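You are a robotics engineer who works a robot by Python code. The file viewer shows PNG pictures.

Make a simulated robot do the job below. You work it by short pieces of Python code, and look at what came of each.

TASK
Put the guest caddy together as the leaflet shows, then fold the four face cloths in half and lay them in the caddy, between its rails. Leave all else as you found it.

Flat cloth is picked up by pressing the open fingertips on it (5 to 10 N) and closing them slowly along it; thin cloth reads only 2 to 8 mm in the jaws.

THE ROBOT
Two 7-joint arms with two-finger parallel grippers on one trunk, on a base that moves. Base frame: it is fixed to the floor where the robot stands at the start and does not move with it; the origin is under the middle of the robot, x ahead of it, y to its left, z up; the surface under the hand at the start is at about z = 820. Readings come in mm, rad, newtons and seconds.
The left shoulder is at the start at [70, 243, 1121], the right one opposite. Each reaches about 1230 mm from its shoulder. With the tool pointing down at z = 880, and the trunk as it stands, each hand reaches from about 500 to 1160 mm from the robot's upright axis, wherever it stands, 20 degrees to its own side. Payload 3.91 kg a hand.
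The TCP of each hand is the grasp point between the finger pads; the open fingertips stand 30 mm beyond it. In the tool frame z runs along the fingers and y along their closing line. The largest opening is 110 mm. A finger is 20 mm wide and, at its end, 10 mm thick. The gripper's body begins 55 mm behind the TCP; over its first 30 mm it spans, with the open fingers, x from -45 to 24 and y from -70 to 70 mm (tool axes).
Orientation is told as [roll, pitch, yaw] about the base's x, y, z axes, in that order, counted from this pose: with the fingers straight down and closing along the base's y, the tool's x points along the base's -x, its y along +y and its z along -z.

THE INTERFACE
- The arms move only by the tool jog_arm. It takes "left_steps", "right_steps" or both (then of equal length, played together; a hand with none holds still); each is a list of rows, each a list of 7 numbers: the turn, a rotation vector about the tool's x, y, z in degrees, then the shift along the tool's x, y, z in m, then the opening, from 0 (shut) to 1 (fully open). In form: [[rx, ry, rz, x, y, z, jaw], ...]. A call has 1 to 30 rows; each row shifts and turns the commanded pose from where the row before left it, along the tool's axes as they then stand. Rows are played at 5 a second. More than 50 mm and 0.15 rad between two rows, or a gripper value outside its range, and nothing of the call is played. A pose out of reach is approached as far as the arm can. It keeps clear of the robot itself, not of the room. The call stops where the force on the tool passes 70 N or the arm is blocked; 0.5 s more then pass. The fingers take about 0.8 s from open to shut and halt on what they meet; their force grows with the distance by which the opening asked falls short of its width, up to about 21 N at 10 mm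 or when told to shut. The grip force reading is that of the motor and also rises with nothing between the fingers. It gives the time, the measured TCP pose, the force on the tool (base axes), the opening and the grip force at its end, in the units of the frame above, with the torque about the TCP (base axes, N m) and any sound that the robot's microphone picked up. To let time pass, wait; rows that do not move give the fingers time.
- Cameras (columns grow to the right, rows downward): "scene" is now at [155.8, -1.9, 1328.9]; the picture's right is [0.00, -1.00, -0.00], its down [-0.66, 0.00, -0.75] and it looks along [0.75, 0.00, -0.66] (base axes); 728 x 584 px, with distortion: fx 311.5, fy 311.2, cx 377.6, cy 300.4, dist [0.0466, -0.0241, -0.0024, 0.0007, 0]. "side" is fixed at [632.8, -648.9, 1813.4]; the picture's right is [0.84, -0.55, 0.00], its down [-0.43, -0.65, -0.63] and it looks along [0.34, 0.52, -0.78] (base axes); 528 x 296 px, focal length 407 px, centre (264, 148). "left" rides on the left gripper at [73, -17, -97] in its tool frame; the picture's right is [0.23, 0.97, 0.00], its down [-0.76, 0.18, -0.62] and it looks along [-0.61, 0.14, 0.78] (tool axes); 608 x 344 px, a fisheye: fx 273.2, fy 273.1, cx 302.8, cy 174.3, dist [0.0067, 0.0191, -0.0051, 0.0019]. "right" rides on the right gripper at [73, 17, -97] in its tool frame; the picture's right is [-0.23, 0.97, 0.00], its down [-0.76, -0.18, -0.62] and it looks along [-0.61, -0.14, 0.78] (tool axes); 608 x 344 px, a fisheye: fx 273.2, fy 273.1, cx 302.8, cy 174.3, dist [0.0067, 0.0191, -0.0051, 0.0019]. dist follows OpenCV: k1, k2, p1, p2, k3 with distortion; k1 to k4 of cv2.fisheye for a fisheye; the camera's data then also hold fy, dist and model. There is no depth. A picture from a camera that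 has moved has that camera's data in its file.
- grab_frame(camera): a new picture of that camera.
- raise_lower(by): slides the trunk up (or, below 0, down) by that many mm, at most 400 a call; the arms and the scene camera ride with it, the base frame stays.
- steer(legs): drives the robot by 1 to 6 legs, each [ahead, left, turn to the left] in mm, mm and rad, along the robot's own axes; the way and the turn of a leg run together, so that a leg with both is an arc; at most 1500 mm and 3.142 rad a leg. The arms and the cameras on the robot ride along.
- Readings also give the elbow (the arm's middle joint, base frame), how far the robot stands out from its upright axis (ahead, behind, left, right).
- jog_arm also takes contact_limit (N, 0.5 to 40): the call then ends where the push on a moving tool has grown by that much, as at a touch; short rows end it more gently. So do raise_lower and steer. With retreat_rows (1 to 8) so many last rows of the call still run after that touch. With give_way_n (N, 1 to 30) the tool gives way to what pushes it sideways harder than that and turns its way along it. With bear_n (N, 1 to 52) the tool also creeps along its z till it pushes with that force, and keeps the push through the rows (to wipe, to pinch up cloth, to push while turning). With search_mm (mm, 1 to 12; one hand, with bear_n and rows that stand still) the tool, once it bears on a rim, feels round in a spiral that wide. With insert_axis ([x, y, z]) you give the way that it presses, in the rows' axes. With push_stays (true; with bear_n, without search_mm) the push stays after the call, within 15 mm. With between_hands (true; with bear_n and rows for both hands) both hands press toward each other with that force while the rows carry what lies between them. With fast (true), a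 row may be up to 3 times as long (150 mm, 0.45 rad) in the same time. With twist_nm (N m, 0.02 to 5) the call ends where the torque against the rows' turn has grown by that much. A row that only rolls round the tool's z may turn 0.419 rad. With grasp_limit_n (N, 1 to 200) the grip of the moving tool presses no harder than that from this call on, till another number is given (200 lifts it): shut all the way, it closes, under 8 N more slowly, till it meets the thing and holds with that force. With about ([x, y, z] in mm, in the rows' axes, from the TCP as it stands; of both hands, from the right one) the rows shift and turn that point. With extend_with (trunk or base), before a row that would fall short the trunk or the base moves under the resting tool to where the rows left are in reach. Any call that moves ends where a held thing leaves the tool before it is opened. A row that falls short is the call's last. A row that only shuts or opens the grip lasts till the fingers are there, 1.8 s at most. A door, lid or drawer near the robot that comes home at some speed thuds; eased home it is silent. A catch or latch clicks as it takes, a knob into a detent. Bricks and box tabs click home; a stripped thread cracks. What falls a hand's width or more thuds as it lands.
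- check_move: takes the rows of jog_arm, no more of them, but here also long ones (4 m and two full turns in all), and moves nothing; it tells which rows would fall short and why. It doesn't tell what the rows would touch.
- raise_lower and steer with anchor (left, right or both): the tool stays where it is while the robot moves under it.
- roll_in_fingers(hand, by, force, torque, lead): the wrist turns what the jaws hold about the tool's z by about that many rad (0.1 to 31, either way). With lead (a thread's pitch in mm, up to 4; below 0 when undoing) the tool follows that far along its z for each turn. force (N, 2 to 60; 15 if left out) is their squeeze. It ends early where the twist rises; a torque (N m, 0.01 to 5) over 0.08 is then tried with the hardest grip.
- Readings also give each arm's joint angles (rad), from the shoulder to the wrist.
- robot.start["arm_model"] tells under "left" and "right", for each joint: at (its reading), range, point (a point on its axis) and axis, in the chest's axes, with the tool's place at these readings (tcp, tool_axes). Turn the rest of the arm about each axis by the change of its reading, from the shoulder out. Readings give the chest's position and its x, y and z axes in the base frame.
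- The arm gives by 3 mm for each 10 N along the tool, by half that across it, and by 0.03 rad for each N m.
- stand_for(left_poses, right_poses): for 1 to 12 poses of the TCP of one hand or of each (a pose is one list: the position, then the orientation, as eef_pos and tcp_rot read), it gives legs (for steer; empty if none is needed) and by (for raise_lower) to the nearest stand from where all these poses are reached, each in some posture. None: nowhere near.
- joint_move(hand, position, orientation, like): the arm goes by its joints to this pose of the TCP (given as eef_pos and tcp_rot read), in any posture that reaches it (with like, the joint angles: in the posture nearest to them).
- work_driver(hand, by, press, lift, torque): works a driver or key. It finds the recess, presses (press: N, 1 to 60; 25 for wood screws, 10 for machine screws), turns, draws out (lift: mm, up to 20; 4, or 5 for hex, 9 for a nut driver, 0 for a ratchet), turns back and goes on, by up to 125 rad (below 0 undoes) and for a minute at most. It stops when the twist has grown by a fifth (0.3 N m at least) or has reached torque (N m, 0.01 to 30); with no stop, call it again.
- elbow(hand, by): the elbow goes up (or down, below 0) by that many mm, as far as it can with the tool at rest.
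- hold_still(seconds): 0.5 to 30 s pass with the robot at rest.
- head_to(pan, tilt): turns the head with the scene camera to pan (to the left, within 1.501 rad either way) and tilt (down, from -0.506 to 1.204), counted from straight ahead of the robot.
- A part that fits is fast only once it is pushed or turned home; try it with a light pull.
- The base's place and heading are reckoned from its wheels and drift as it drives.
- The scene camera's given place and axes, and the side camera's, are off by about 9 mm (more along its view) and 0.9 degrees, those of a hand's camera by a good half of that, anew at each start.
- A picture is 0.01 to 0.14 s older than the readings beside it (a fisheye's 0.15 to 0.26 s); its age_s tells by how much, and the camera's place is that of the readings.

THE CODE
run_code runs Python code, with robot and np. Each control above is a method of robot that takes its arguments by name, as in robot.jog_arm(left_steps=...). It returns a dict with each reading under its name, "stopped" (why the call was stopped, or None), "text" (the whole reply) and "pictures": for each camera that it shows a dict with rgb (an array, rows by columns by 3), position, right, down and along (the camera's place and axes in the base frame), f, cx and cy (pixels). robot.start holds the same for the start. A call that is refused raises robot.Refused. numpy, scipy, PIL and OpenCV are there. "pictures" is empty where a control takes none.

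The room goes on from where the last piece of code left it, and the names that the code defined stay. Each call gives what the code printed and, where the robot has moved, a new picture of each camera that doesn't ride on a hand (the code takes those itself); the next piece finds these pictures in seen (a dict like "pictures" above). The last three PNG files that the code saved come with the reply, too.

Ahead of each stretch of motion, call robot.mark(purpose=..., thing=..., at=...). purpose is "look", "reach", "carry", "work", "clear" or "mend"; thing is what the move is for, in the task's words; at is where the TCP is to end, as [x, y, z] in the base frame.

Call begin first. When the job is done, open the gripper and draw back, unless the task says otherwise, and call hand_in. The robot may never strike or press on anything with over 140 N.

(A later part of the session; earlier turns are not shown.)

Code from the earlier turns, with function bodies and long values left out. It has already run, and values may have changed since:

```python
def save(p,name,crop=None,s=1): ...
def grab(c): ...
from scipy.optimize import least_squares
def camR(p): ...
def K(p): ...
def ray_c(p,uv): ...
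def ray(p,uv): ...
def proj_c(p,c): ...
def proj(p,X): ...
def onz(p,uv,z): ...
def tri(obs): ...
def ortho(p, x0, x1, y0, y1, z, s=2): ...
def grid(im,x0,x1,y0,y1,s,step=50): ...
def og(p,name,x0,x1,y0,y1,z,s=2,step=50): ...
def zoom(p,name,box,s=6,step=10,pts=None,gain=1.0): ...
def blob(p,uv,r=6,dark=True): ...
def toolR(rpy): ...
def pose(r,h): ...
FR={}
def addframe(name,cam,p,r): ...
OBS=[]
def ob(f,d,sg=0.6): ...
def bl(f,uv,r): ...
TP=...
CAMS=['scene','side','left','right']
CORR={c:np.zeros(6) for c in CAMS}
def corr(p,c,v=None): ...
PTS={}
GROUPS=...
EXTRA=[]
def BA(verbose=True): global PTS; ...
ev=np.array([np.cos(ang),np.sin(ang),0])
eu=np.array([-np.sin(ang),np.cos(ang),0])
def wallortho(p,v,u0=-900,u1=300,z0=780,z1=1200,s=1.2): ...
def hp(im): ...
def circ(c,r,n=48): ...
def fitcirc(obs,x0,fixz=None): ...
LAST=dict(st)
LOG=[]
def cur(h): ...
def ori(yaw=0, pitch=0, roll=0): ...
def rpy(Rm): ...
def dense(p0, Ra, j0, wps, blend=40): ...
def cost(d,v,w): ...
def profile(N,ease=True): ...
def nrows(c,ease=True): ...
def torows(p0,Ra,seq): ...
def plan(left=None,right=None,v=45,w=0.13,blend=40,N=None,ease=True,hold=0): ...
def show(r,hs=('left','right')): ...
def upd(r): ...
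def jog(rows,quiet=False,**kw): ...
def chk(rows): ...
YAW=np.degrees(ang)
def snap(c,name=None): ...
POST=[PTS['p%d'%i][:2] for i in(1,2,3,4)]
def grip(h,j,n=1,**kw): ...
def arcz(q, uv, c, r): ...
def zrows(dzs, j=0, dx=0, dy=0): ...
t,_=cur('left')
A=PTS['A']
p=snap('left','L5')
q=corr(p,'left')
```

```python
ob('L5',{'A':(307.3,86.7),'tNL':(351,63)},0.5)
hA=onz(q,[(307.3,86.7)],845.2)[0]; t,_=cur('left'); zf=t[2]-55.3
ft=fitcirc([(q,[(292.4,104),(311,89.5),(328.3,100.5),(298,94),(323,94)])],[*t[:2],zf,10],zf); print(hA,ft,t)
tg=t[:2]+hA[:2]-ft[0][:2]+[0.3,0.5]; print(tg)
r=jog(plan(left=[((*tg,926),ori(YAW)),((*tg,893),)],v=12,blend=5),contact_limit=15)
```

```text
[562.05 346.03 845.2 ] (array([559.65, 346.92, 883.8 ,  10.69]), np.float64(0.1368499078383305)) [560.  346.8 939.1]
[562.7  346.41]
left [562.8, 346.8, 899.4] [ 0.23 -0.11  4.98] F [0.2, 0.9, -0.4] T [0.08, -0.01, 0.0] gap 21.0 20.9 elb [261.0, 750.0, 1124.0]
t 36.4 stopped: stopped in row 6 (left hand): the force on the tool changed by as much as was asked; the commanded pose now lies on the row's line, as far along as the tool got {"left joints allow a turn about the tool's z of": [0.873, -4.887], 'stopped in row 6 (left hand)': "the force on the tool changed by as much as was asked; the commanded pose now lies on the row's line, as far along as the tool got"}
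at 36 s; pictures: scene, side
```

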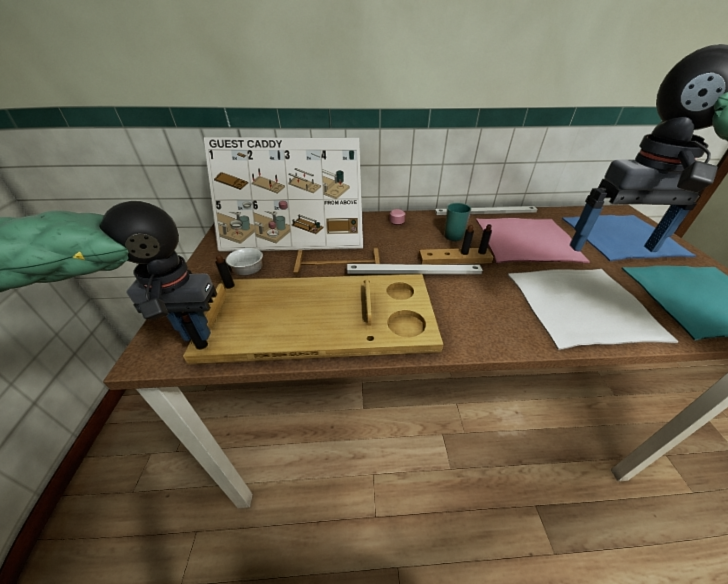

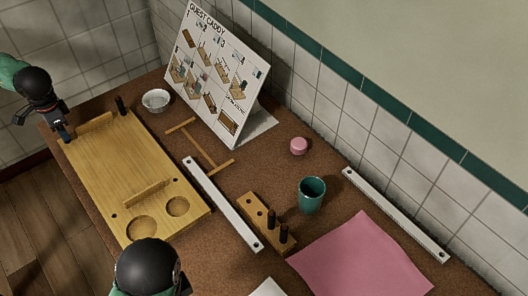

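```python
PA=cur('left')[0][:2]; PB=np.array([752.2,363.6])
robot.mark(purpose='clear',thing='post',at=[*PA,1020])
r=grip('left',0.36,quiet=True)
POST[2]=PTS['p3'][:2]; POST[3]=PTS['p4'][:2]
robot.mark(purpose='reach',thing='post',at=[*POST[2],895])
r=jog(plan(left=[((*PA,1030),ori(YAW))],right=[((*(POST[2]+[-10,-5]),1000),ori(YAW),0.36),((*POST[2],960),)],blend=30))
p=snap('right','R1'); q=corr(p,'right'); zoom(p,'a.png',(150,10,500,200),4,gain=1.2,pts=proj(q,[PTS['p3'],PTS['p4'],PTS['p1f'],PTS['p2f'],PTS['kNL'],PTS['kFL'],PTS['kNR'],PTS['r1R'],PTS['pNL']]))
p2=snap('left','L6'); q2=corr(p2,'left'); zoom(p2,'b.png',(0,0,608,260),2.5,step=20,gain=1.2,pts=proj(q2,[(*PA,928),(*PB,928),PTS['C'],PTS['D']]))
```

```text
left [562.0, 346.9, 1029.9] [0.11 0.   4.98] F [0.1, -0.2, -0.3] T [0.03, 0.01, -0.01] gap 40.0 0.1 elb [261.0, 748.0, 1161.0]
right [928.2, -238.2, 962.3] [-0.11  0.    4.93] F [-0.3, -0.1, 0.1] T [0.01, -0.05, 0.0] gap 39.2 0.1 elb [518.0, -541.0, 1180.0]
t 40.4 stopped: None {"left joints allow a turn about the tool's z of": [0.873, -5.061], "right joints allow a turn about the tool's z of": [5.585, -0.349]}
at 40 s; pictures: scene, side, a.png, b.png
```

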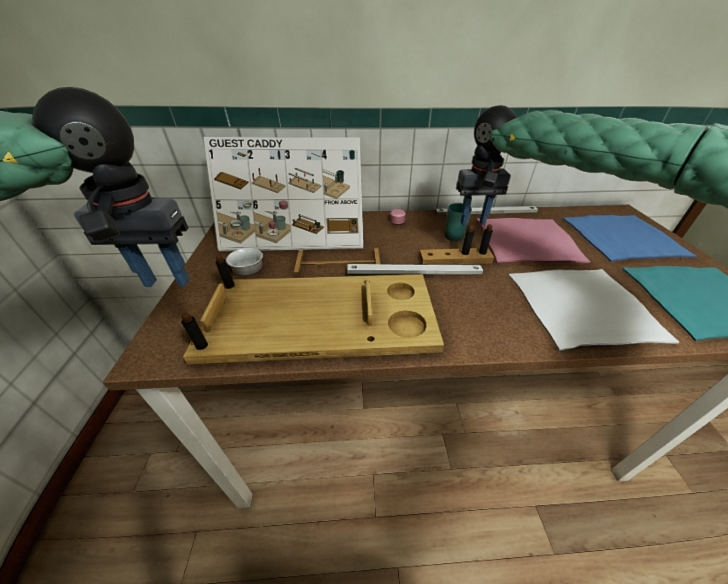

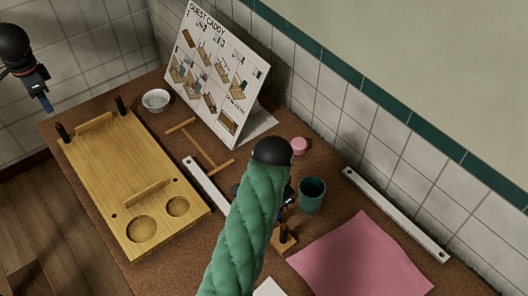

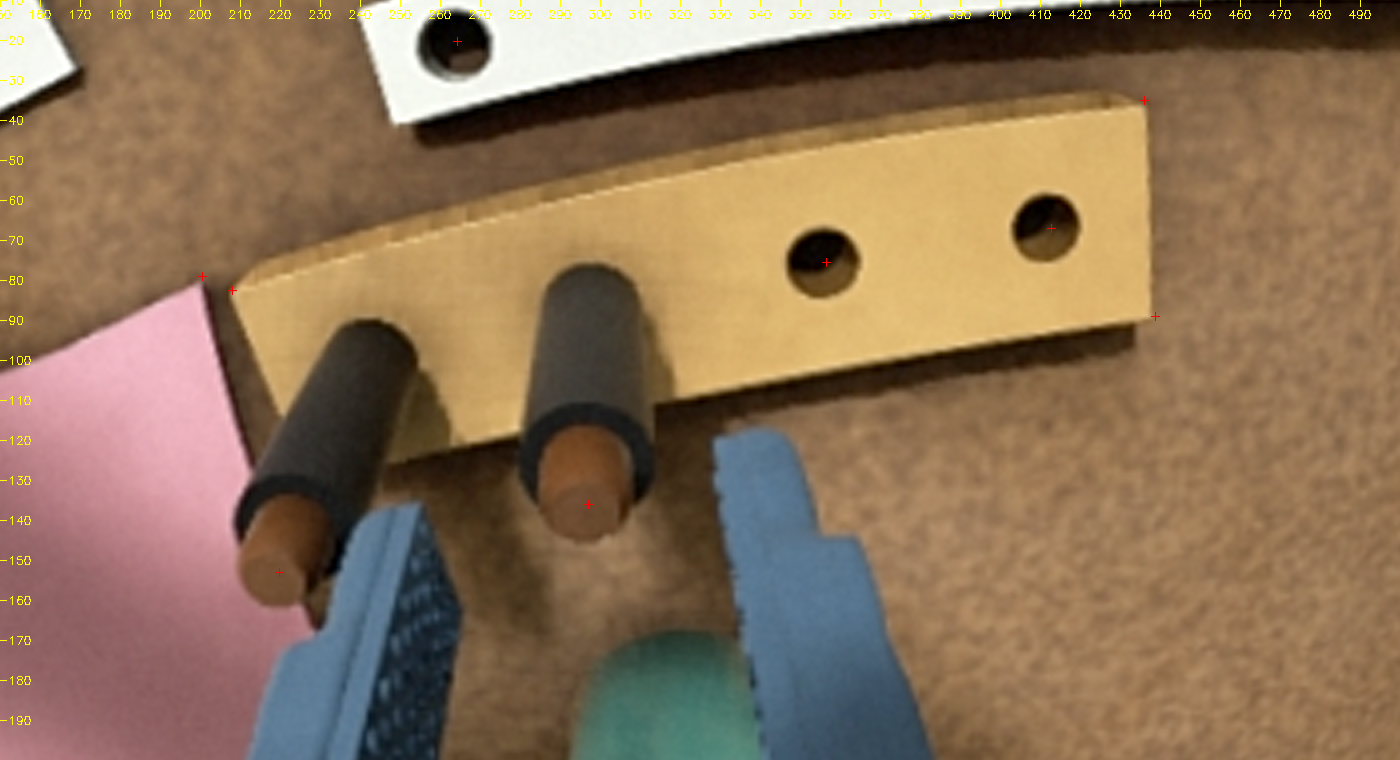

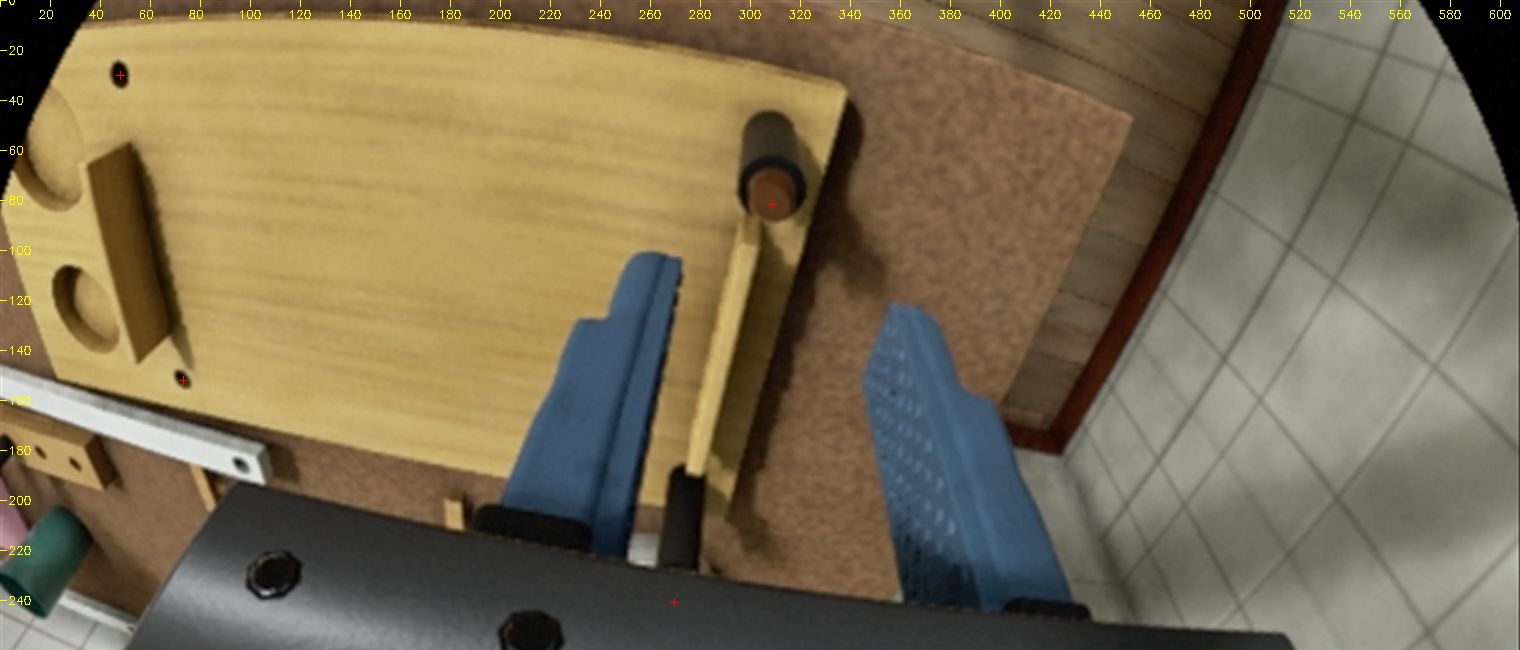

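```python
ob('R1',{'p3':(296.4,137.8),'p4':(218.5,155),'p1f':(411.7,66.8),'p2f':(355.8,75.6),'kNL':(436.3,36.3),'kFL':(437.7,89.2),'kNR':(207.5,83),'r1R':(263.7,21.3),'pNL':(200.5,80.3),'wFL':(169.3,27.3)},0.6)
ob('L6',{'C':bl('L6',(48,29.7),7),'D':bl('L6',(73.2,151.7),5),'r1L':(96.3,185.7),'tNL':(339,37)},0.6)
BA(False); print({k:PTS[k] for k in['p3','p4','A','B','C','D','r1L','r1R']},CORR['right'])
q=corr(p,'right'); c3=onz(q,[(296.4,137.8)],923.2)[0]; c4=onz(q,[(218.5,155)],923.2)[0]; print(c3,c4)
r=jog(plan(right=[((*c3[:2],930),ori(YAW)),((*c3[:2],895),)],v=25,blend=10))
r=grip('right',0.0)
t,_=cur('right'); gz=t[2]; D=PTS['D']
robot.mark(purpose='carry',thing='post',at=[*D[:2],900])
r=jog(plan(right=[((t[0],t[1],t[2]+25),),((t[0],t[1],985),),((D[0]+12,D[1]-20,980),),((D[0],D[1],940),)],blend=[10,40,30]))
p=snap('right','R2'); q=corr(p,'right'); zoom(p,'a.png',(210,50,380,240),6,gain=1.2,pts=proj(q,[D]))
```

```text
{'p3': array([ 930.17, -237.83,  923.31]), 'p4': array([ 934.35, -288.01,  923.34]), 'A': array([561.96, 346.05, 845.55]), 'B': array([750.73, 362.28, 845.49]), 'C': array([590.79,  18.63, 845.42]), 'D': array([779.56,  35.2 , 845.53]), 'r1L': array([840.63,  71.61, 846.57]), 'r1R': array([ 869.64, -256.55,  831.76])} [ 4.98 -2.16 -5.24  0.    0.01  0.  ]
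[ 930.45 -237.9   923.2 ] [ 934.93 -288.51  923.2 ]
right [930.7, -237.6, 894.7] [-0.11  0.    4.98] F [-0.4, -0.2, -0.1] T [0.03, -0.05, 0.01] gap 39.2 0.0 elb [523.0, -538.0, 1147.0]
t 41.5 stopped: None {"right joints allow a turn about the tool's z of": [5.585, -0.349]}
right [930.8, -237.5, 894.2] [-0.17  0.11  4.98] F [-0.4, 0.0, -0.1] T [0.01, -0.06, 0.01] gap 21.0 20.9 elb [524.0, -538.0, 1146.9]
t 42.3 stopped: None {'left_mean force': [0.17, -0.21, -0.32], 'right_mean force': [-0.37, -0.18, -0.11], "right joints allow a turn about the tool's z of": [5.585, -0.349]}
right [778.3, 34.5, 940.6] [-0.17  0.11  4.93] F [-0.1, -0.1, -0.1] T [0.02, -0.01, 0.01] gap 21.0 21.2 elb [575.0, -428.0, 1186.0]
t 44.9 stopped: None {"right joints allow a turn about the tool's z of": [5.061, -0.873]}
at 45 s; pictures: scene, side, a.png
```

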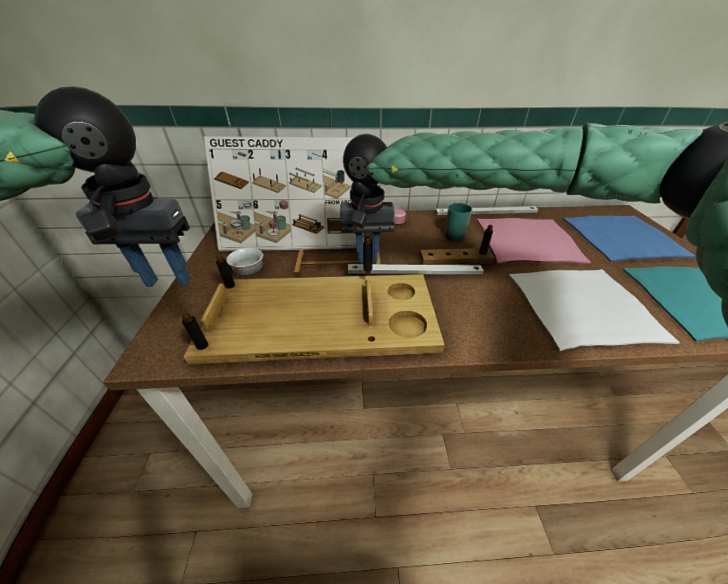

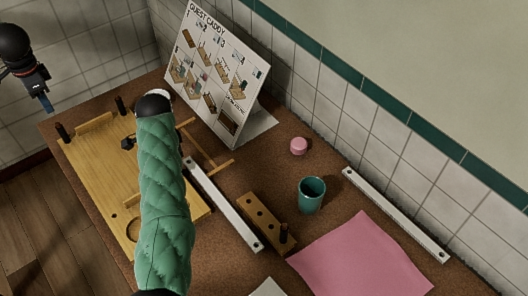

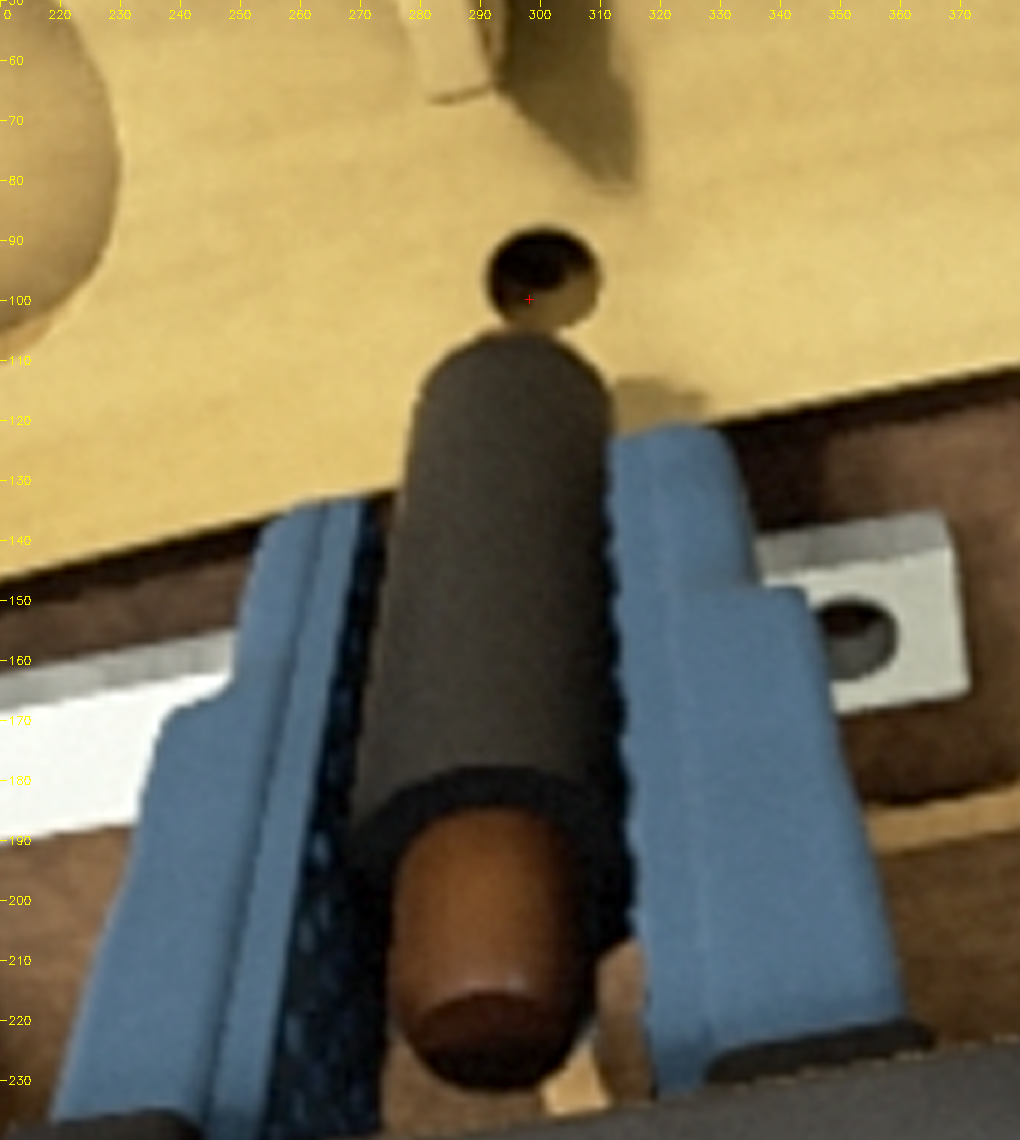

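```python
print([ (l['t'],l['robot x, y, heading'],l['chest position']) for l in LOG[-5:]], LAST['chest axes'])
hD=onz(q,[(300.6,96.3)],845.2)[0]; t,_=cur('right'); zf=t[2]-54.3
ft=fitcirc([(q,[(279,119),(297,105.6),(312,118),(285,109.5),(307,109)])],[*t[:2],zf,10],zf); print(hD,ft,t)
print('top',onz(q,[(292.8,223.5)],t[2]+29), 'r1L',onz(q,[(351.3,156.3)],846.5),PTS['r1L'])
s=snap('scene'); qs=corr(s,'scene'); print(blob(s,(371.5,339),6),proj(qs,PTS['C']))
s2=snap('side'); print(blob(s2,(113.6,215.2),5),[o[2] for o in OBS if o[0]=='side0' and o[1]=='C'])
p_=snap('right'); print(blob(p_,(300.6,96.3),12),p_['position'],p['position'])
```

```text
[(37.0, [-3.4, -0.8, 0.001], [7.8, -0.1, 1117.5]), (40.4, [-3.4, -0.8, 0.001], [10.2, 1.5, 1118.1]), (41.5, [-3.4, -0.8, 0.001], [10.4, 1.5, 1118.2]), (42.3, [-3.4, -0.8, 0.001], [10.4, 1.6, 1118.1]), (44.9, [-3.4, -0.8, 0.001], [10.4, 3.2, 1118.3])] [[1.0, 0.0001, -0.0093], [-0.0001, 1.0, -0.0029], [0.0093, 0.0029, 1.0]]
[777.02  37.49 845.2 ] (array([776.71,  34.64, 886.3 ,  10.48]), np.float64(0.23519471801224334)) [778.3  34.5 940.6]
top [[778.34  34.63 969.6 ]] r1L [[837.27  73.1  846.5 ]] [840.63  71.61 846.57]
[371.05 338.44] [[371.32 338.5 ]]
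[113.8  215.49] [array([113.81, 215.44])]
[299.48  97.98] [ 703.7   44.  1037.6] [ 703.7   44.  1037.6]
at 45 s; pictures: none, as the robot has not moved
```

```python
print(p['age_s'],p_['age_s'])
p=snap('right','R2'); q=corr(p,'right'); zoom(p,'a.png',(250,70,380,180),8,gain=1.2,pts=proj(q,[D,PTS['r1L']]))
```

```text
0.208 0.208
at 45 s; pictures: a.png
```

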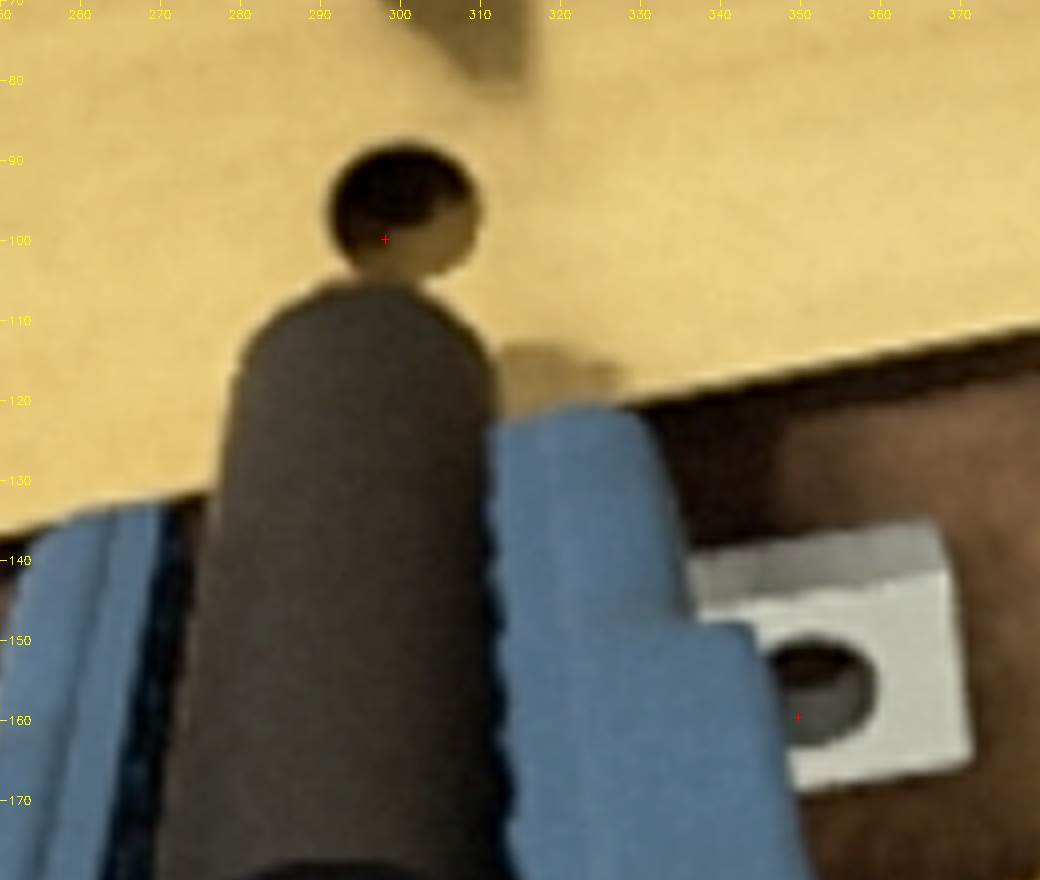

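```python
tg=t[:2]+hD[:2]-ft[0][:2]+[0.0,-0.2]; print(tg)
r=jog(plan(right=[((*tg,926),ori(YAW)),((*tg,892),)],v=12,blend=5),contact_limit=15)
p=snap('right','R3'); zoom(p,'a.png',(210,50,380,240),4,gain=1.2)
```

```text
[778.61  37.14]
right [779.8, 36.5, 899.1] [ 0.   -0.57  5.39] F [1.9, -2.4, 14.1] T [-0.1, -0.04, 0.01] gap 21.0 21.4 elb [579.0, -425.0, 1163.0]
t 47.2 stopped: None {"right joints allow a turn about the tool's z of": [5.061, -0.873]}
at 47 s; pictures: scene, side, a.png
```

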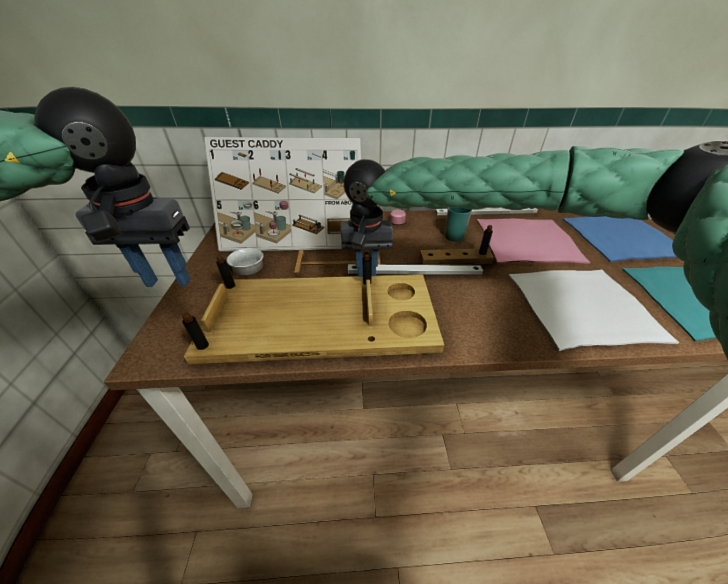

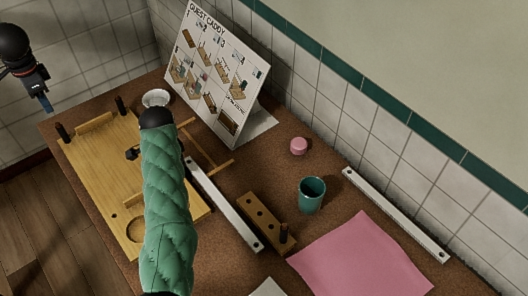

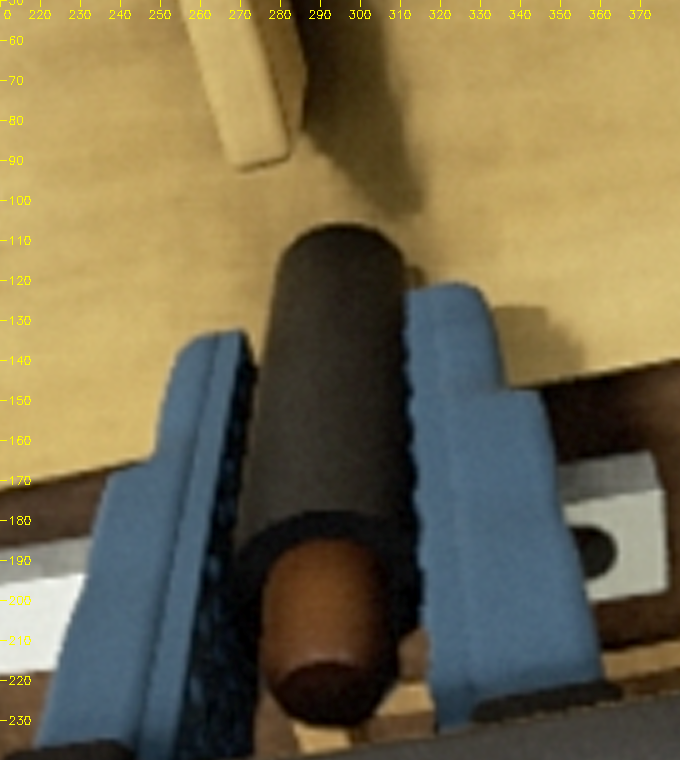

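```python
PD=np.array([779.8,36.3])
robot.mark(purpose='clear',thing='post',at=[*PD,1000])
r=jog({'right_steps':zrows([-6.5])+zrows([0],j=0.36)})
t,_=cur('right'); c4=np.array([935.1,-288.0])
robot.mark(purpose='reach',thing='post',at=[*c4,895])
r=jog(plan(right=[((t[0],t[1],995),ori(YAW)),((*c4,995),),((*c4,925),)],blend=[30,35]),quiet=True)
r=jog(plan(right=[((*c4,895),ori(YAW))],v=25))
r=grip('right',0.0)
t,_=cur('right'); gz=t[2]; C=PTS['C']
robot.mark(purpose='carry',thing='post',at=[*C[:2],900])
r=jog(plan(right=[((t[0],t[1],t[2]+25),),((t[0],t[1],995),),((C[0]+15,C[1]-20,990),),((C[0],C[1]+1,940),)],blend=[10,45,35]))
p=snap('right','R4'); q=corr(p,'right'); zoom(p,'a.png',(230,60,360,240),7,gain=1.2,pts=proj(q,[C]))
```

```text
right [779.0, 37.6, 898.7] [-0.11 -0.4   5.39] F [-0.1, 0.0, 0.1] T [0.01, -0.02, 0.01] gap 40.0 0.0 elb [579.0, -424.0, 1163.0]
t 48.1 stopped: None {"right joints allow a turn about the tool's z of": [5.061, -0.873]}
right [935.6, -288.1, 894.8] [0.17 0.29 4.87] F [0.0, -0.2, -0.1] T [0.02, 0.0, 0.01] gap 40.0 0.0 elb [508.0, -561.0, 1143.0]
t 52.7 stopped: None {"right joints allow a turn about the tool's z of": [5.585, -0.349]}
right [935.2, -288.0, 894.7] [ 0.11 -0.17  4.93] F [0.0, -0.1, 0.0] T [0.01, 0.0, 0.01] gap 21.1 21.0 elb [507.0, -562.0, 1143.0]
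t 53.2 stopped: None {'left_mean force': [0.08, -0.1, 0.14], 'right_mean force': [-0.03, -0.08, 0.05], "right joints allow a turn about the tool's z of": [5.585, -0.349]}
right [589.4, 19.5, 941.0] [ 0.11 -0.11  4.93] F [-0.2, -0.2, -0.3] T [0.03, -0.02, 0.01] gap 21.0 20.8 elb [551.1, -480.0, 1197.0]
t 56.8 stopped: None {"right joints allow a turn about the tool's z of": [4.712, -1.222]}
at 57 s; pictures: scene, side, a.png
```

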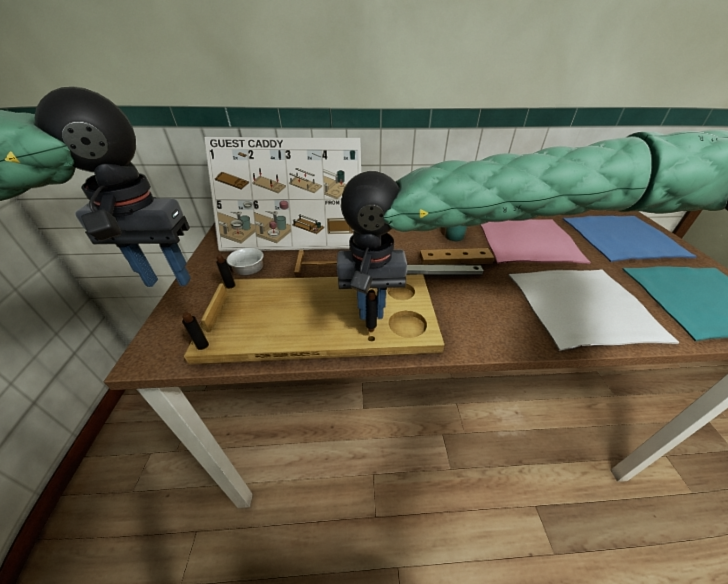

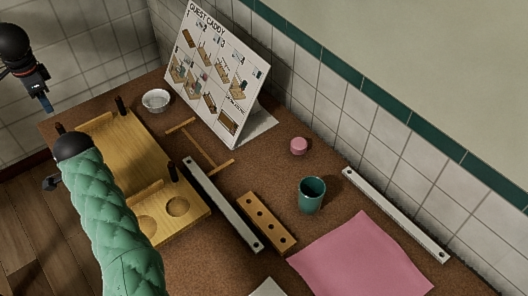

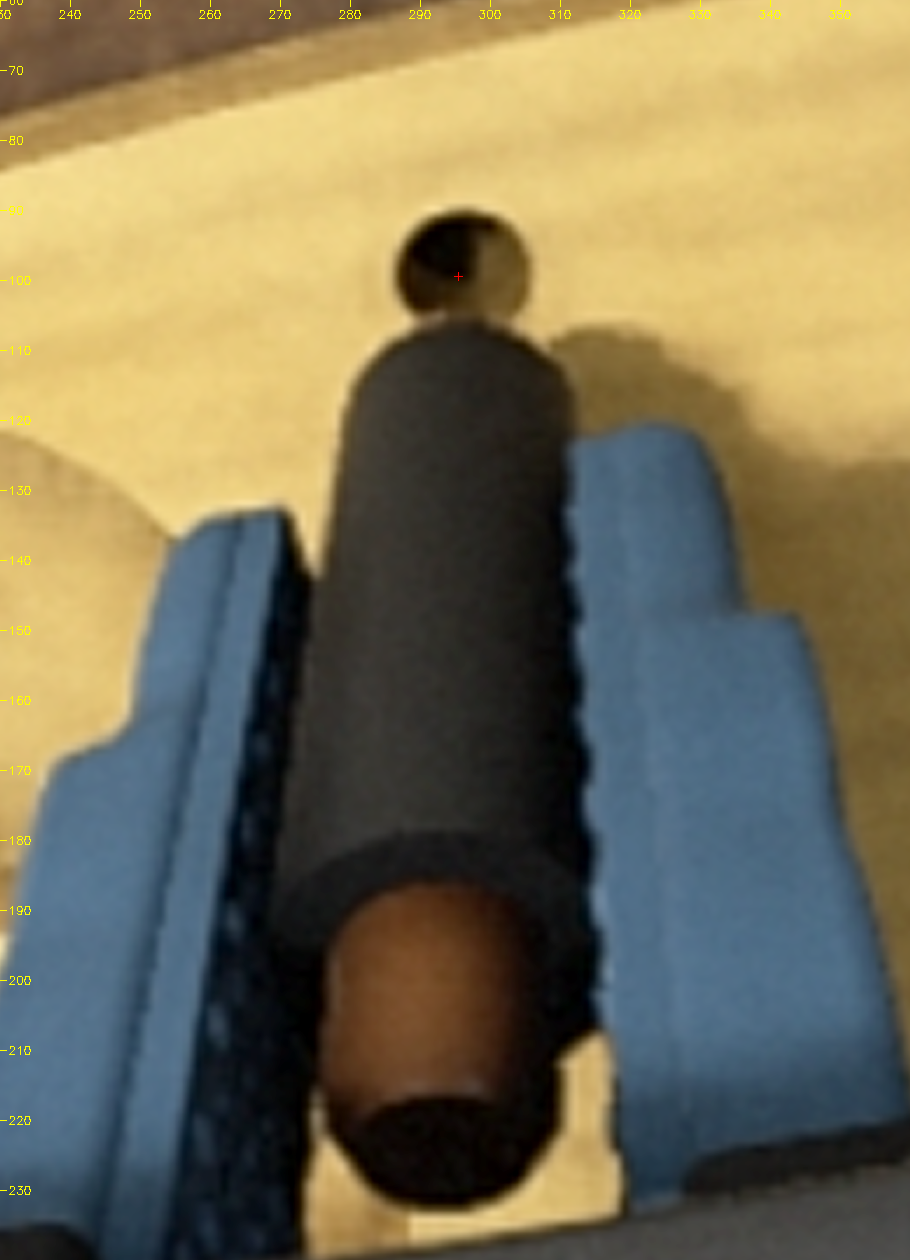

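```python
hC=onz(q,[(296.2,98.4)],845.2)[0]; t,_=cur('right'); zf=t[2]-54.8
ft=fitcirc([(q,[(279,119),(296.8,105.6),(312,118),(285,109.5),(307,109)])],[*t[:2],zf,10],zf); print(hC,ft,t)
tg=t[:2]+hC[:2]-ft[0][:2]+[0.3,-0.2]; print(tg)
r=jog(plan(right=[((*tg,926),ori(YAW)),((*tg,892),)],v=12,blend=5),contact_limit=15)
p=snap('right','R5'); zoom(p,'a.png',(210,50,380,240),4,gain=1.2)
# reach checks for the rails
def stand(l=None,r=None):
    kw={}
    if l: kw['left_poses']=[[float(x) for x in (*a,*rpy(b))] for a,b in l]
    if r: kw['right_poses']=[[float(x) for x in (*a,*rpy(b))] for a,b in r]
    x=robot.stand_for(**kw); print(x['text'][:400] if isinstance(x,dict) and 'text' in x else x); return x
stand(l=[((855,-92,855),ori(YAW+90)),((577,183,950),ori(YAW+90)),((765,199,950),ori(YAW+90))])
stand(r=[((855,-92,855),ori(YAW-90)),((577,183,950),ori(YAW-90)),((765,199,950),ori(YAW-90))])
stand(r=[((1235,-374,852),ori(YAW-90,0,10)),((577,183,950),ori(YAW-90)),((765,199,950),ori(YAW-90))])
print(ori(YAW-90,0,10))
```

```text
[590.17  19.35 845.2 ] (array([588.53,  19.84, 886.2 ,  10.52]), np.float64(0.22974950110999082)) [589.4  19.5 941. ]
[591.34  18.81]
right [591.9, 18.7, 899.4] [ 0.11 -0.11  5.39] F [0.5, 0.1, 0.9] T [0.04, -0.03, 0.01] gap 21.0 20.8 elb [555.0, -478.0, 1175.0]
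t 59.6 stopped: stopped in row 6 (right hand): the force on the tool changed by as much as was asked; the commanded pose now lies on the row's line, as far along as the tool got {"right joints allow a turn about the tool's z of": [4.712, -1.222], 'stopped in row 6 (right hand)': "the force on the tool changed by as much as was asked; the commanded pose now lies on the row's line, as far along as the tool got"}
legs: [[0.0, -75.0, 0.0]]
by: 0.0
legs: []
by: 0.0
legs: [[300.0, 0.0, 0.0]]
by: 0.0
[[-0.09  0.98  0.17]
 [ 1.    0.09  0.02]
 [ 0.    0.17 -0.98]]
at 60 s; pictures: scene, side, a.png
```

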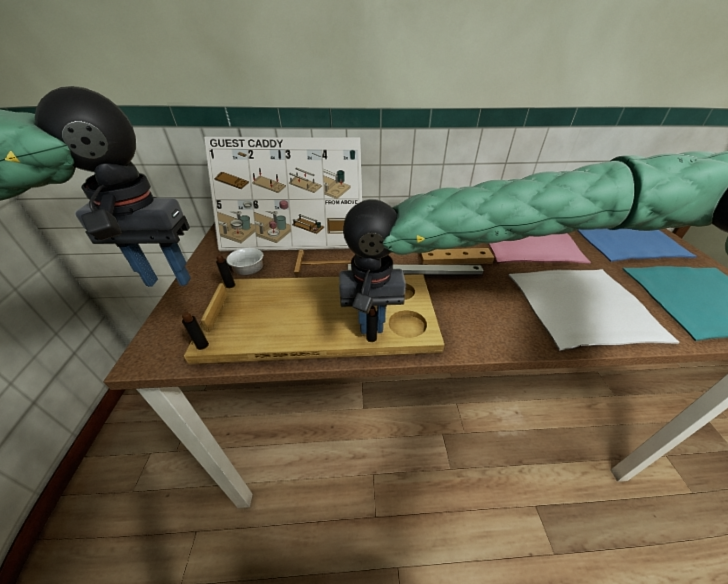

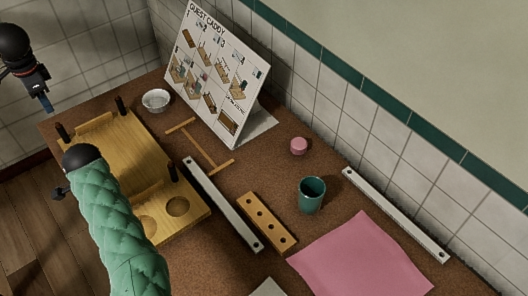

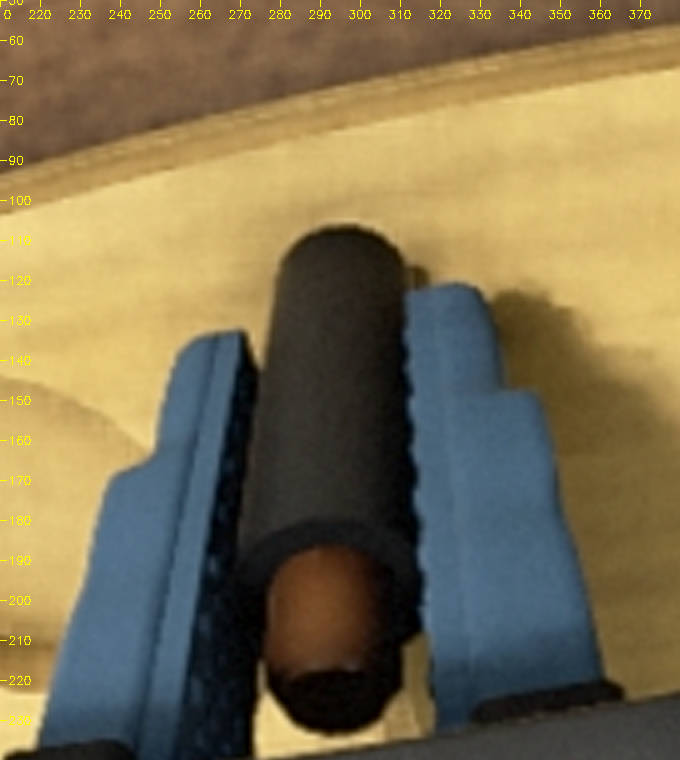

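```python
PC=np.array([591.9,18.7])
robot.mark(purpose='clear',thing='post',at=[*PC,1000])
r=grip('right',0.36,quiet=True)
def frame(x,y):
    x=np.array(x,float); x/=np.linalg.norm(x); y=np.array(y,float); y-=x*(x@y); y/=np.linalg.norm(y); return np.c_[x,y,np.cross(x,y)]
rx=PTS['r1L']-PTS['r1R']; Rr1=frame(rx,ev); rc=(PTS['r1L']+PTS['r1R'])/2
print(Rr1,np.degrees(rpy(Rr1)))
G1=rc-Rr1[:,2]*15   # fingertips 15 mm under the top face
robot.mark(purpose='reach',thing='rail',at=list(G1))
t,R_=cur('right'); tl,_=cur('left')
rows=plan(right=[((t[0],t[1],1000),ori(YAW)),((*G1[:2]+[-10,5],1000),Rr1),(G1-Rr1[:,2]*95,)],left=[((565,445,1030),ori(YAW))],blend=[30,30])
chk(rows)
r=jog(rows)
p=snap('right','R6'); q=corr(p,'right'); zoom(p,'a.png',(150,0,460,260),4,gain=1.2,pts=proj(q,[PTS['r1R'],rc,PTS['p1f'],PTS['p2f'],PTS['tFR'],PTS['kNL'],PTS['kNR']]))
```

```text
[[-0.09  1.   -0.  ]
 [ 1.    0.09  0.04]
 [ 0.04  0.   -1.  ]] [  0.     2.57 -84.95]
18 rows: every row is in reach
left [564.4, 444.7, 1029.5] [0.11 0.   4.98] F [0.0, -0.5, 0.1] T [0.06, 0.0, 0.0] gap 40.0 0.1 elb [187.0, 771.0, 1143.0]
right [855.2, -97.8, 948.3] [ -0.29   2.29 -85.2 ] F [-0.1, 0.0, -0.1] T [0.0, -0.02, 0.01] gap 40.0 0.1 elb [540.0, -500.0, 1199.0]
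t 64.3 stopped: None {"left joints allow a turn about the tool's z of": [0.698, -5.236], "right joints allow a turn about the tool's z of": [4.014, -2.269]}
at 64 s; pictures: scene, side, a.png
```

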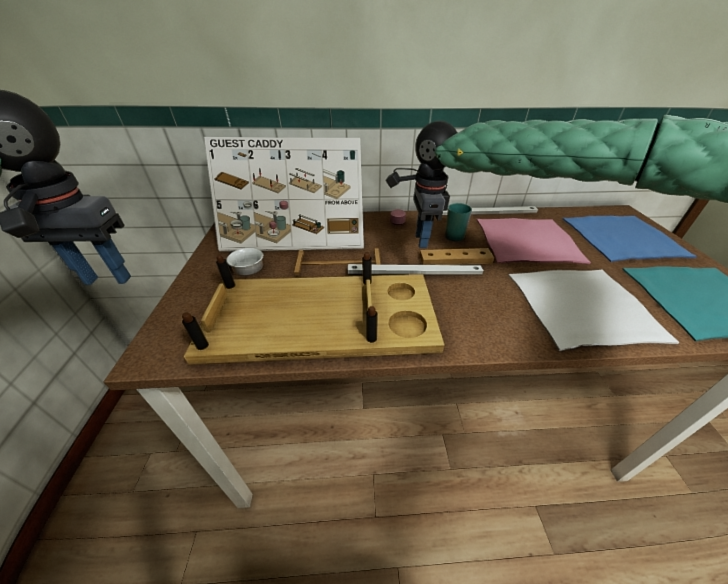

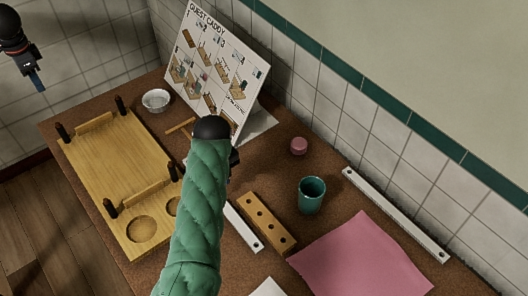

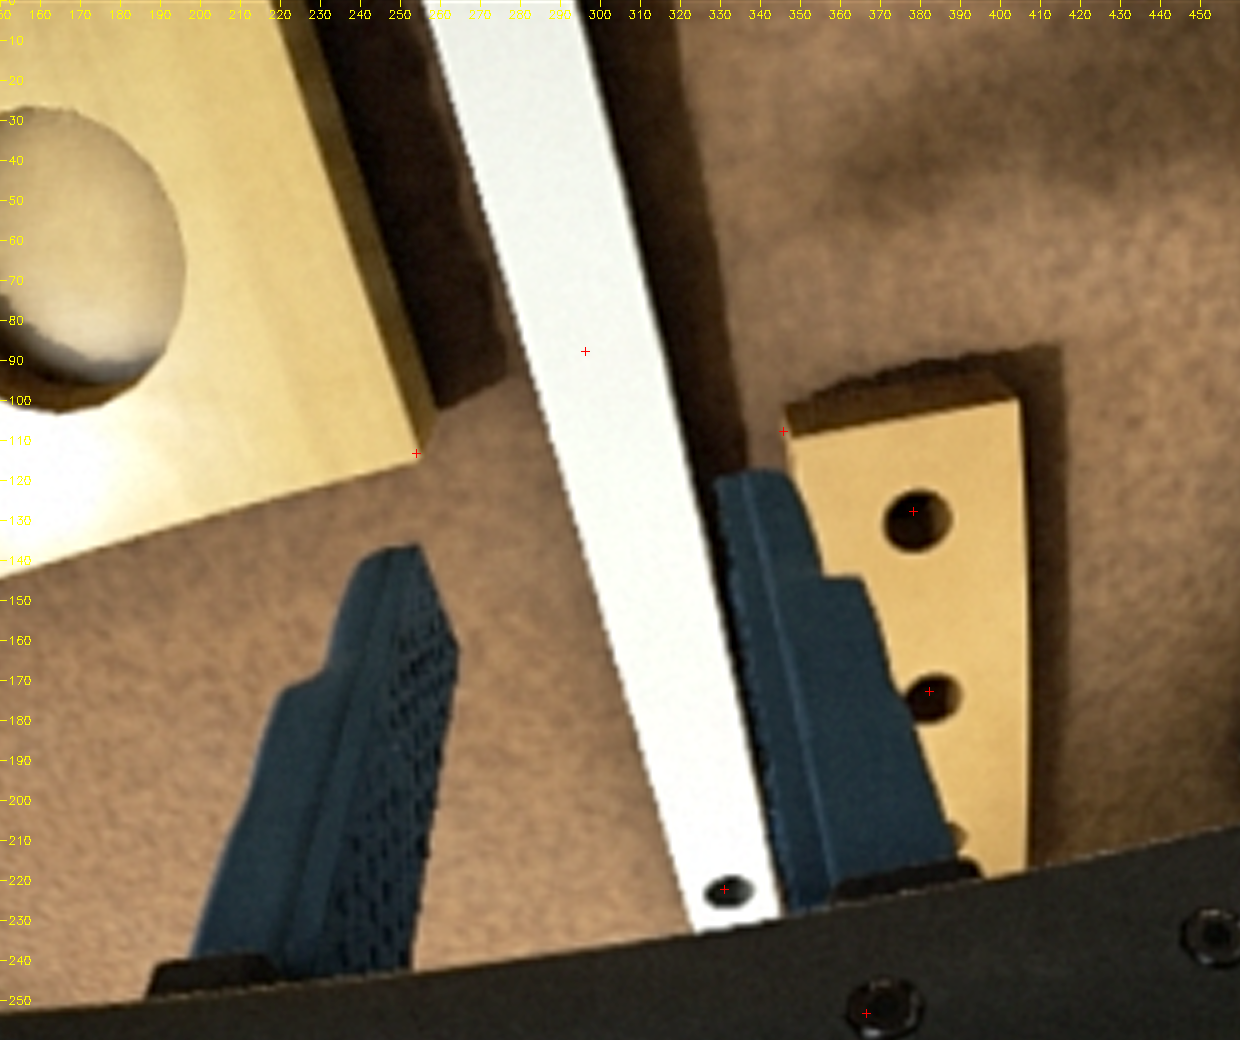

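```python
ob('R6',{'r1R':(332.3,222.8),'p1f':(379.2,130.2),'p2f':(383,174.5),'tFR':(254.6,115.3),'kNL':(347.8,109.3),'kFL':(404.8,99.8)},0.5)
ob('R2',{'D':(300.6,96.3),'r1L':(351.3,156.3)},0.5); ob('R4',{'C':(296.2,98.4)},0.5)
NUI={}
def BA(verbose=True):
    global PTS
    names=sorted({k for _,k,_,_ in OBS if k[0]!='@'}); tn=list(TP)
    X0=[]
    for n in names:
        if n in PTS: X0.append(PTS[n]); continue
        o=[(corr(FR[f]['p'],FR[f]['cam']),uv) for f,k,uv,_ in OBS if k==n]
        X0.append(tri(o)[0] if len(o)>1 else onz(o[0][0],o[0][1],830)[0])
    byf={}
    for o in OBS: byf.setdefault(o[0],[]).append(o)
    hf=[f for f in byf if FR[f]['cam'] in('left','right')]
    x0=np.r_[np.concatenate([CORR[c] for c in CAMS]),np.ravel(X0),np.ravel([TP[t][0] for t in tn]),np.ravel([NUI.get(f,np.zeros(6)) for f in hf])].astype(float)
    ix={n:i for i,n in enumerate(names)}; a=24+3*len(names); b=a+3*len(tn)
    def res(x,det=False):
        C={c:x[6*i:6*i+6] for i,c in enumerate(CAMS)}
        X=x[24:a].reshape(-1,3); T=dict(zip(tn,x[a:b].reshape(-1,3))); N=dict(zip(hf,x[b:].reshape(-1,6)))
        out=[];D=[]
        for f,os in byf.items():
            F=FR[f]; q=corr(F['p'],F['cam'],C[F['cam']]); W=[]
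            for _,k,uv,sg in os:
                if k[0]=='@':
                    h,n=k[1:].split(':'); t,Rm=F['pose'][h]; W.append(t+Rm@T[n])
                elif f in N:
                    t=F['pose'][F['cam']][0]; d=X[ix[k]]-t-N[f][:3]; W.append(t+d-np.cross(N[f][3:],d))
                else: W.append(X[ix[k]])
            e=proj(q,W)-np.array([o[2] for o in os]); out.append((e/np.array([o[3] for o in os])[:,None]).ravel())
            if det: D+=[(f,o[1],ee) for o,ee in zip(os,e)]
        for c in CAMS:
            s=(7,0.012) if c in('scene','side') else (5,0.007)
            out.append(C[c][:3]/s[0]); out.append(C[c][3:]/s[1])
        for f in hf: out.append(N[f]/[.7,.7,.7,.002,.002,.002])
        for t in tn: out.append((T[t]-TP[t][0])/TP[t][1])
        for g,ns in GROUPS.items():
            z=np.array([X[ix[n],2] for n in ns if n in ix])
            if len(z): out.append((z-z.mean())/(0.3 if g!='cloth' else 1.0))
        Xd={n:X[i] for n,i in ix.items()}
        for fn in EXTRA: out.append(np.atleast_1d(fn(Xd)))
        if det: return C,Xd,T,D,N
        return np.concatenate(out)
    s=least_squares(res,x0,loss='soft_l1',f_scale=2.0,x_scale='jac',max_nfev=15)
    C,Xd,T,D,N=res(s.x,True)
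    CORR.update(C); PTS=Xd; NUI.update(N)
    if verbose:
        print('cost',s.cost,len(s.fun))
        for i,c in enumerate(CAMS): print(c,C[c][:3],np.degrees(C[c][3:]))
        for f in hf: print(f,N[f][:3],np.degrees(N[f][3:]))
        print([(f,k,e.round(1)) for f,k,e in D if np.abs(e).max()>1.2])
BA()
for k in ['A','B','C','D','r1L','r1R','r2L','r2R']: print(k,PTS[k],PTS[k]@np.c_[ev,eu])
q=corr(p,'right'); rc=(PTS['r1L']+PTS['r1R'])/2
def onplane(q,uv,p0,n):
    d=ray(q,uv); o=q['position']; return o+d*(((p0-o)@n)/(d@n))[:,None]
E=onplane(q,[(257,2),(293.8,2),(284,100),(317.8,100),(315.5,205),(340.7,205),(332.3,222.8)],rc,Rr1[:,2]); print(E@np.c_[ev,eu])
```

```text
cost 52.19579745386525 527
scene [-1.5   0.85 11.75] [ 0.34 -0.25 -1.22]
side [ 2.28 -0.94 -6.41] [-0.37  0.2   0.01]
left [-4.02  1.62 10.37] [-0.29 -0.31 -0.23]
right [ 4.51 -2.23 -5.01] [0.12 0.34 0.09]
left0 [-0.39  0.11  0.5 ] [-0.08  0.   -0.03]
right0 [-0.41  0.23  0.5 ] [0.04 0.01 0.01]
L1 [ 0.35 -0.31 -0.19] [-0.07  0.02  0.03]
L2 [ 0.59 -0.01  0.01] [ 0.07 -0.01 -0.02]
L3 [-0.08  0.33  0.01] [0.01 0.   0.  ]
L4 [-0.28  0.24 -0.18] [ 0.03 -0.01 -0.02]
L5 [-0.26  0.69  0.03] [ 0.03  0.01 -0.  ]
R1 [-0.34  0.62 -0.44] [ 0.02 -0.   -0.01]
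L6 [ 0.06 -0.26 -0.06] [-0.02 -0.01  0.02]
R6 [-0.45  1.08 -0.46] [0.03 0.04 0.02]
R2 [ 1.43 -1.07  0.83] [-0.03 -0.06 -0.01]
R4 [ 0.08 -0.05  0.04] [-0. -0.  0.]
[]
A [561.61 346.54 845.08] [589.86 295.9 ]
B [750.44 362.54 845.08] [779.37 295.26]
C [590.49  18.51 844.97] [589.83 -33.4 ]
D [779.17  35.23 844.99] [779.26 -33.31]
r1L [840.31  71.47 845.96] [843.34  -2.57]
r1R [ 869.54 -256.74  831.32] [ 843.64 -332.08]
r2L [1226.88 -210.2   830.14] [1203.69 -317.09]
r2R [1254.74 -539.3   831.55] [1202.56 -647.36]
[[ 832.12  -93.62]
 [ 857.59 -100.7 ]
 [ 830.56 -175.55]
 [ 857.58 -182.01]
 [ 831.08 -300.03]
 [ 857.85 -306.7 ]
 [ 844.23 -333.69]]
at 64 s; pictures: none, as the robot has not moved
```

```python
def VU(v,u,z): return v*ev+u*eu+np.array([0,0,z])
def vu(X): X=np.array(X,float); return np.r_[X[:2]@ev[:2],X[:2]@eu[:2],X[2:]]
rc=VU(844.4,-168.2,839.0); G1=rc-Rr1[:,2]*15
r=jog(plan(right=[(G1-Rr1[:,2]*45,Rr1),(G1,)],v=25,blend=15))
r=grip('right',0.0)
t,Rg=cur('right'); RAILOFF=(rc-t)@Rg; print('rail centre in tool',RAILOFF)
p=snap('right','R7'); q=corr(p,'right'); zoom(p,'a.png',(150,0,460,260),4,gain=1.2)
```

```text
right [856.2, -94.0, 853.3] [ -0.29   2.81 -85.2 ] F [-0.3, 0.1, 0.5] T [-0.02, -0.04, 0.01] gap 40.0 0.1 elb [549.0, -493.0, 1154.0]
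t 66.0 stopped: None {"right joints allow a turn about the tool's z of": [3.665, -2.269]}
right [856.2, -94.1, 853.9] [ -0.11   2.69 -84.91] F [-0.3, 0.0, -0.2] T [0.01, -0.03, 0.0] gap 25.3 21.2 elb [549.0, -494.0, 1154.0]
t 66.5 stopped: None {'left_mean force': [0.01, -0.41, 0.13], 'right_mean force': [-0.19, 0.0, 0.23], "right joints allow a turn about the tool's z of": [3.665, -2.269]}
rail centre in tool [-0.   -0.2  14.92]
at 67 s; pictures: scene, side, a.png
```

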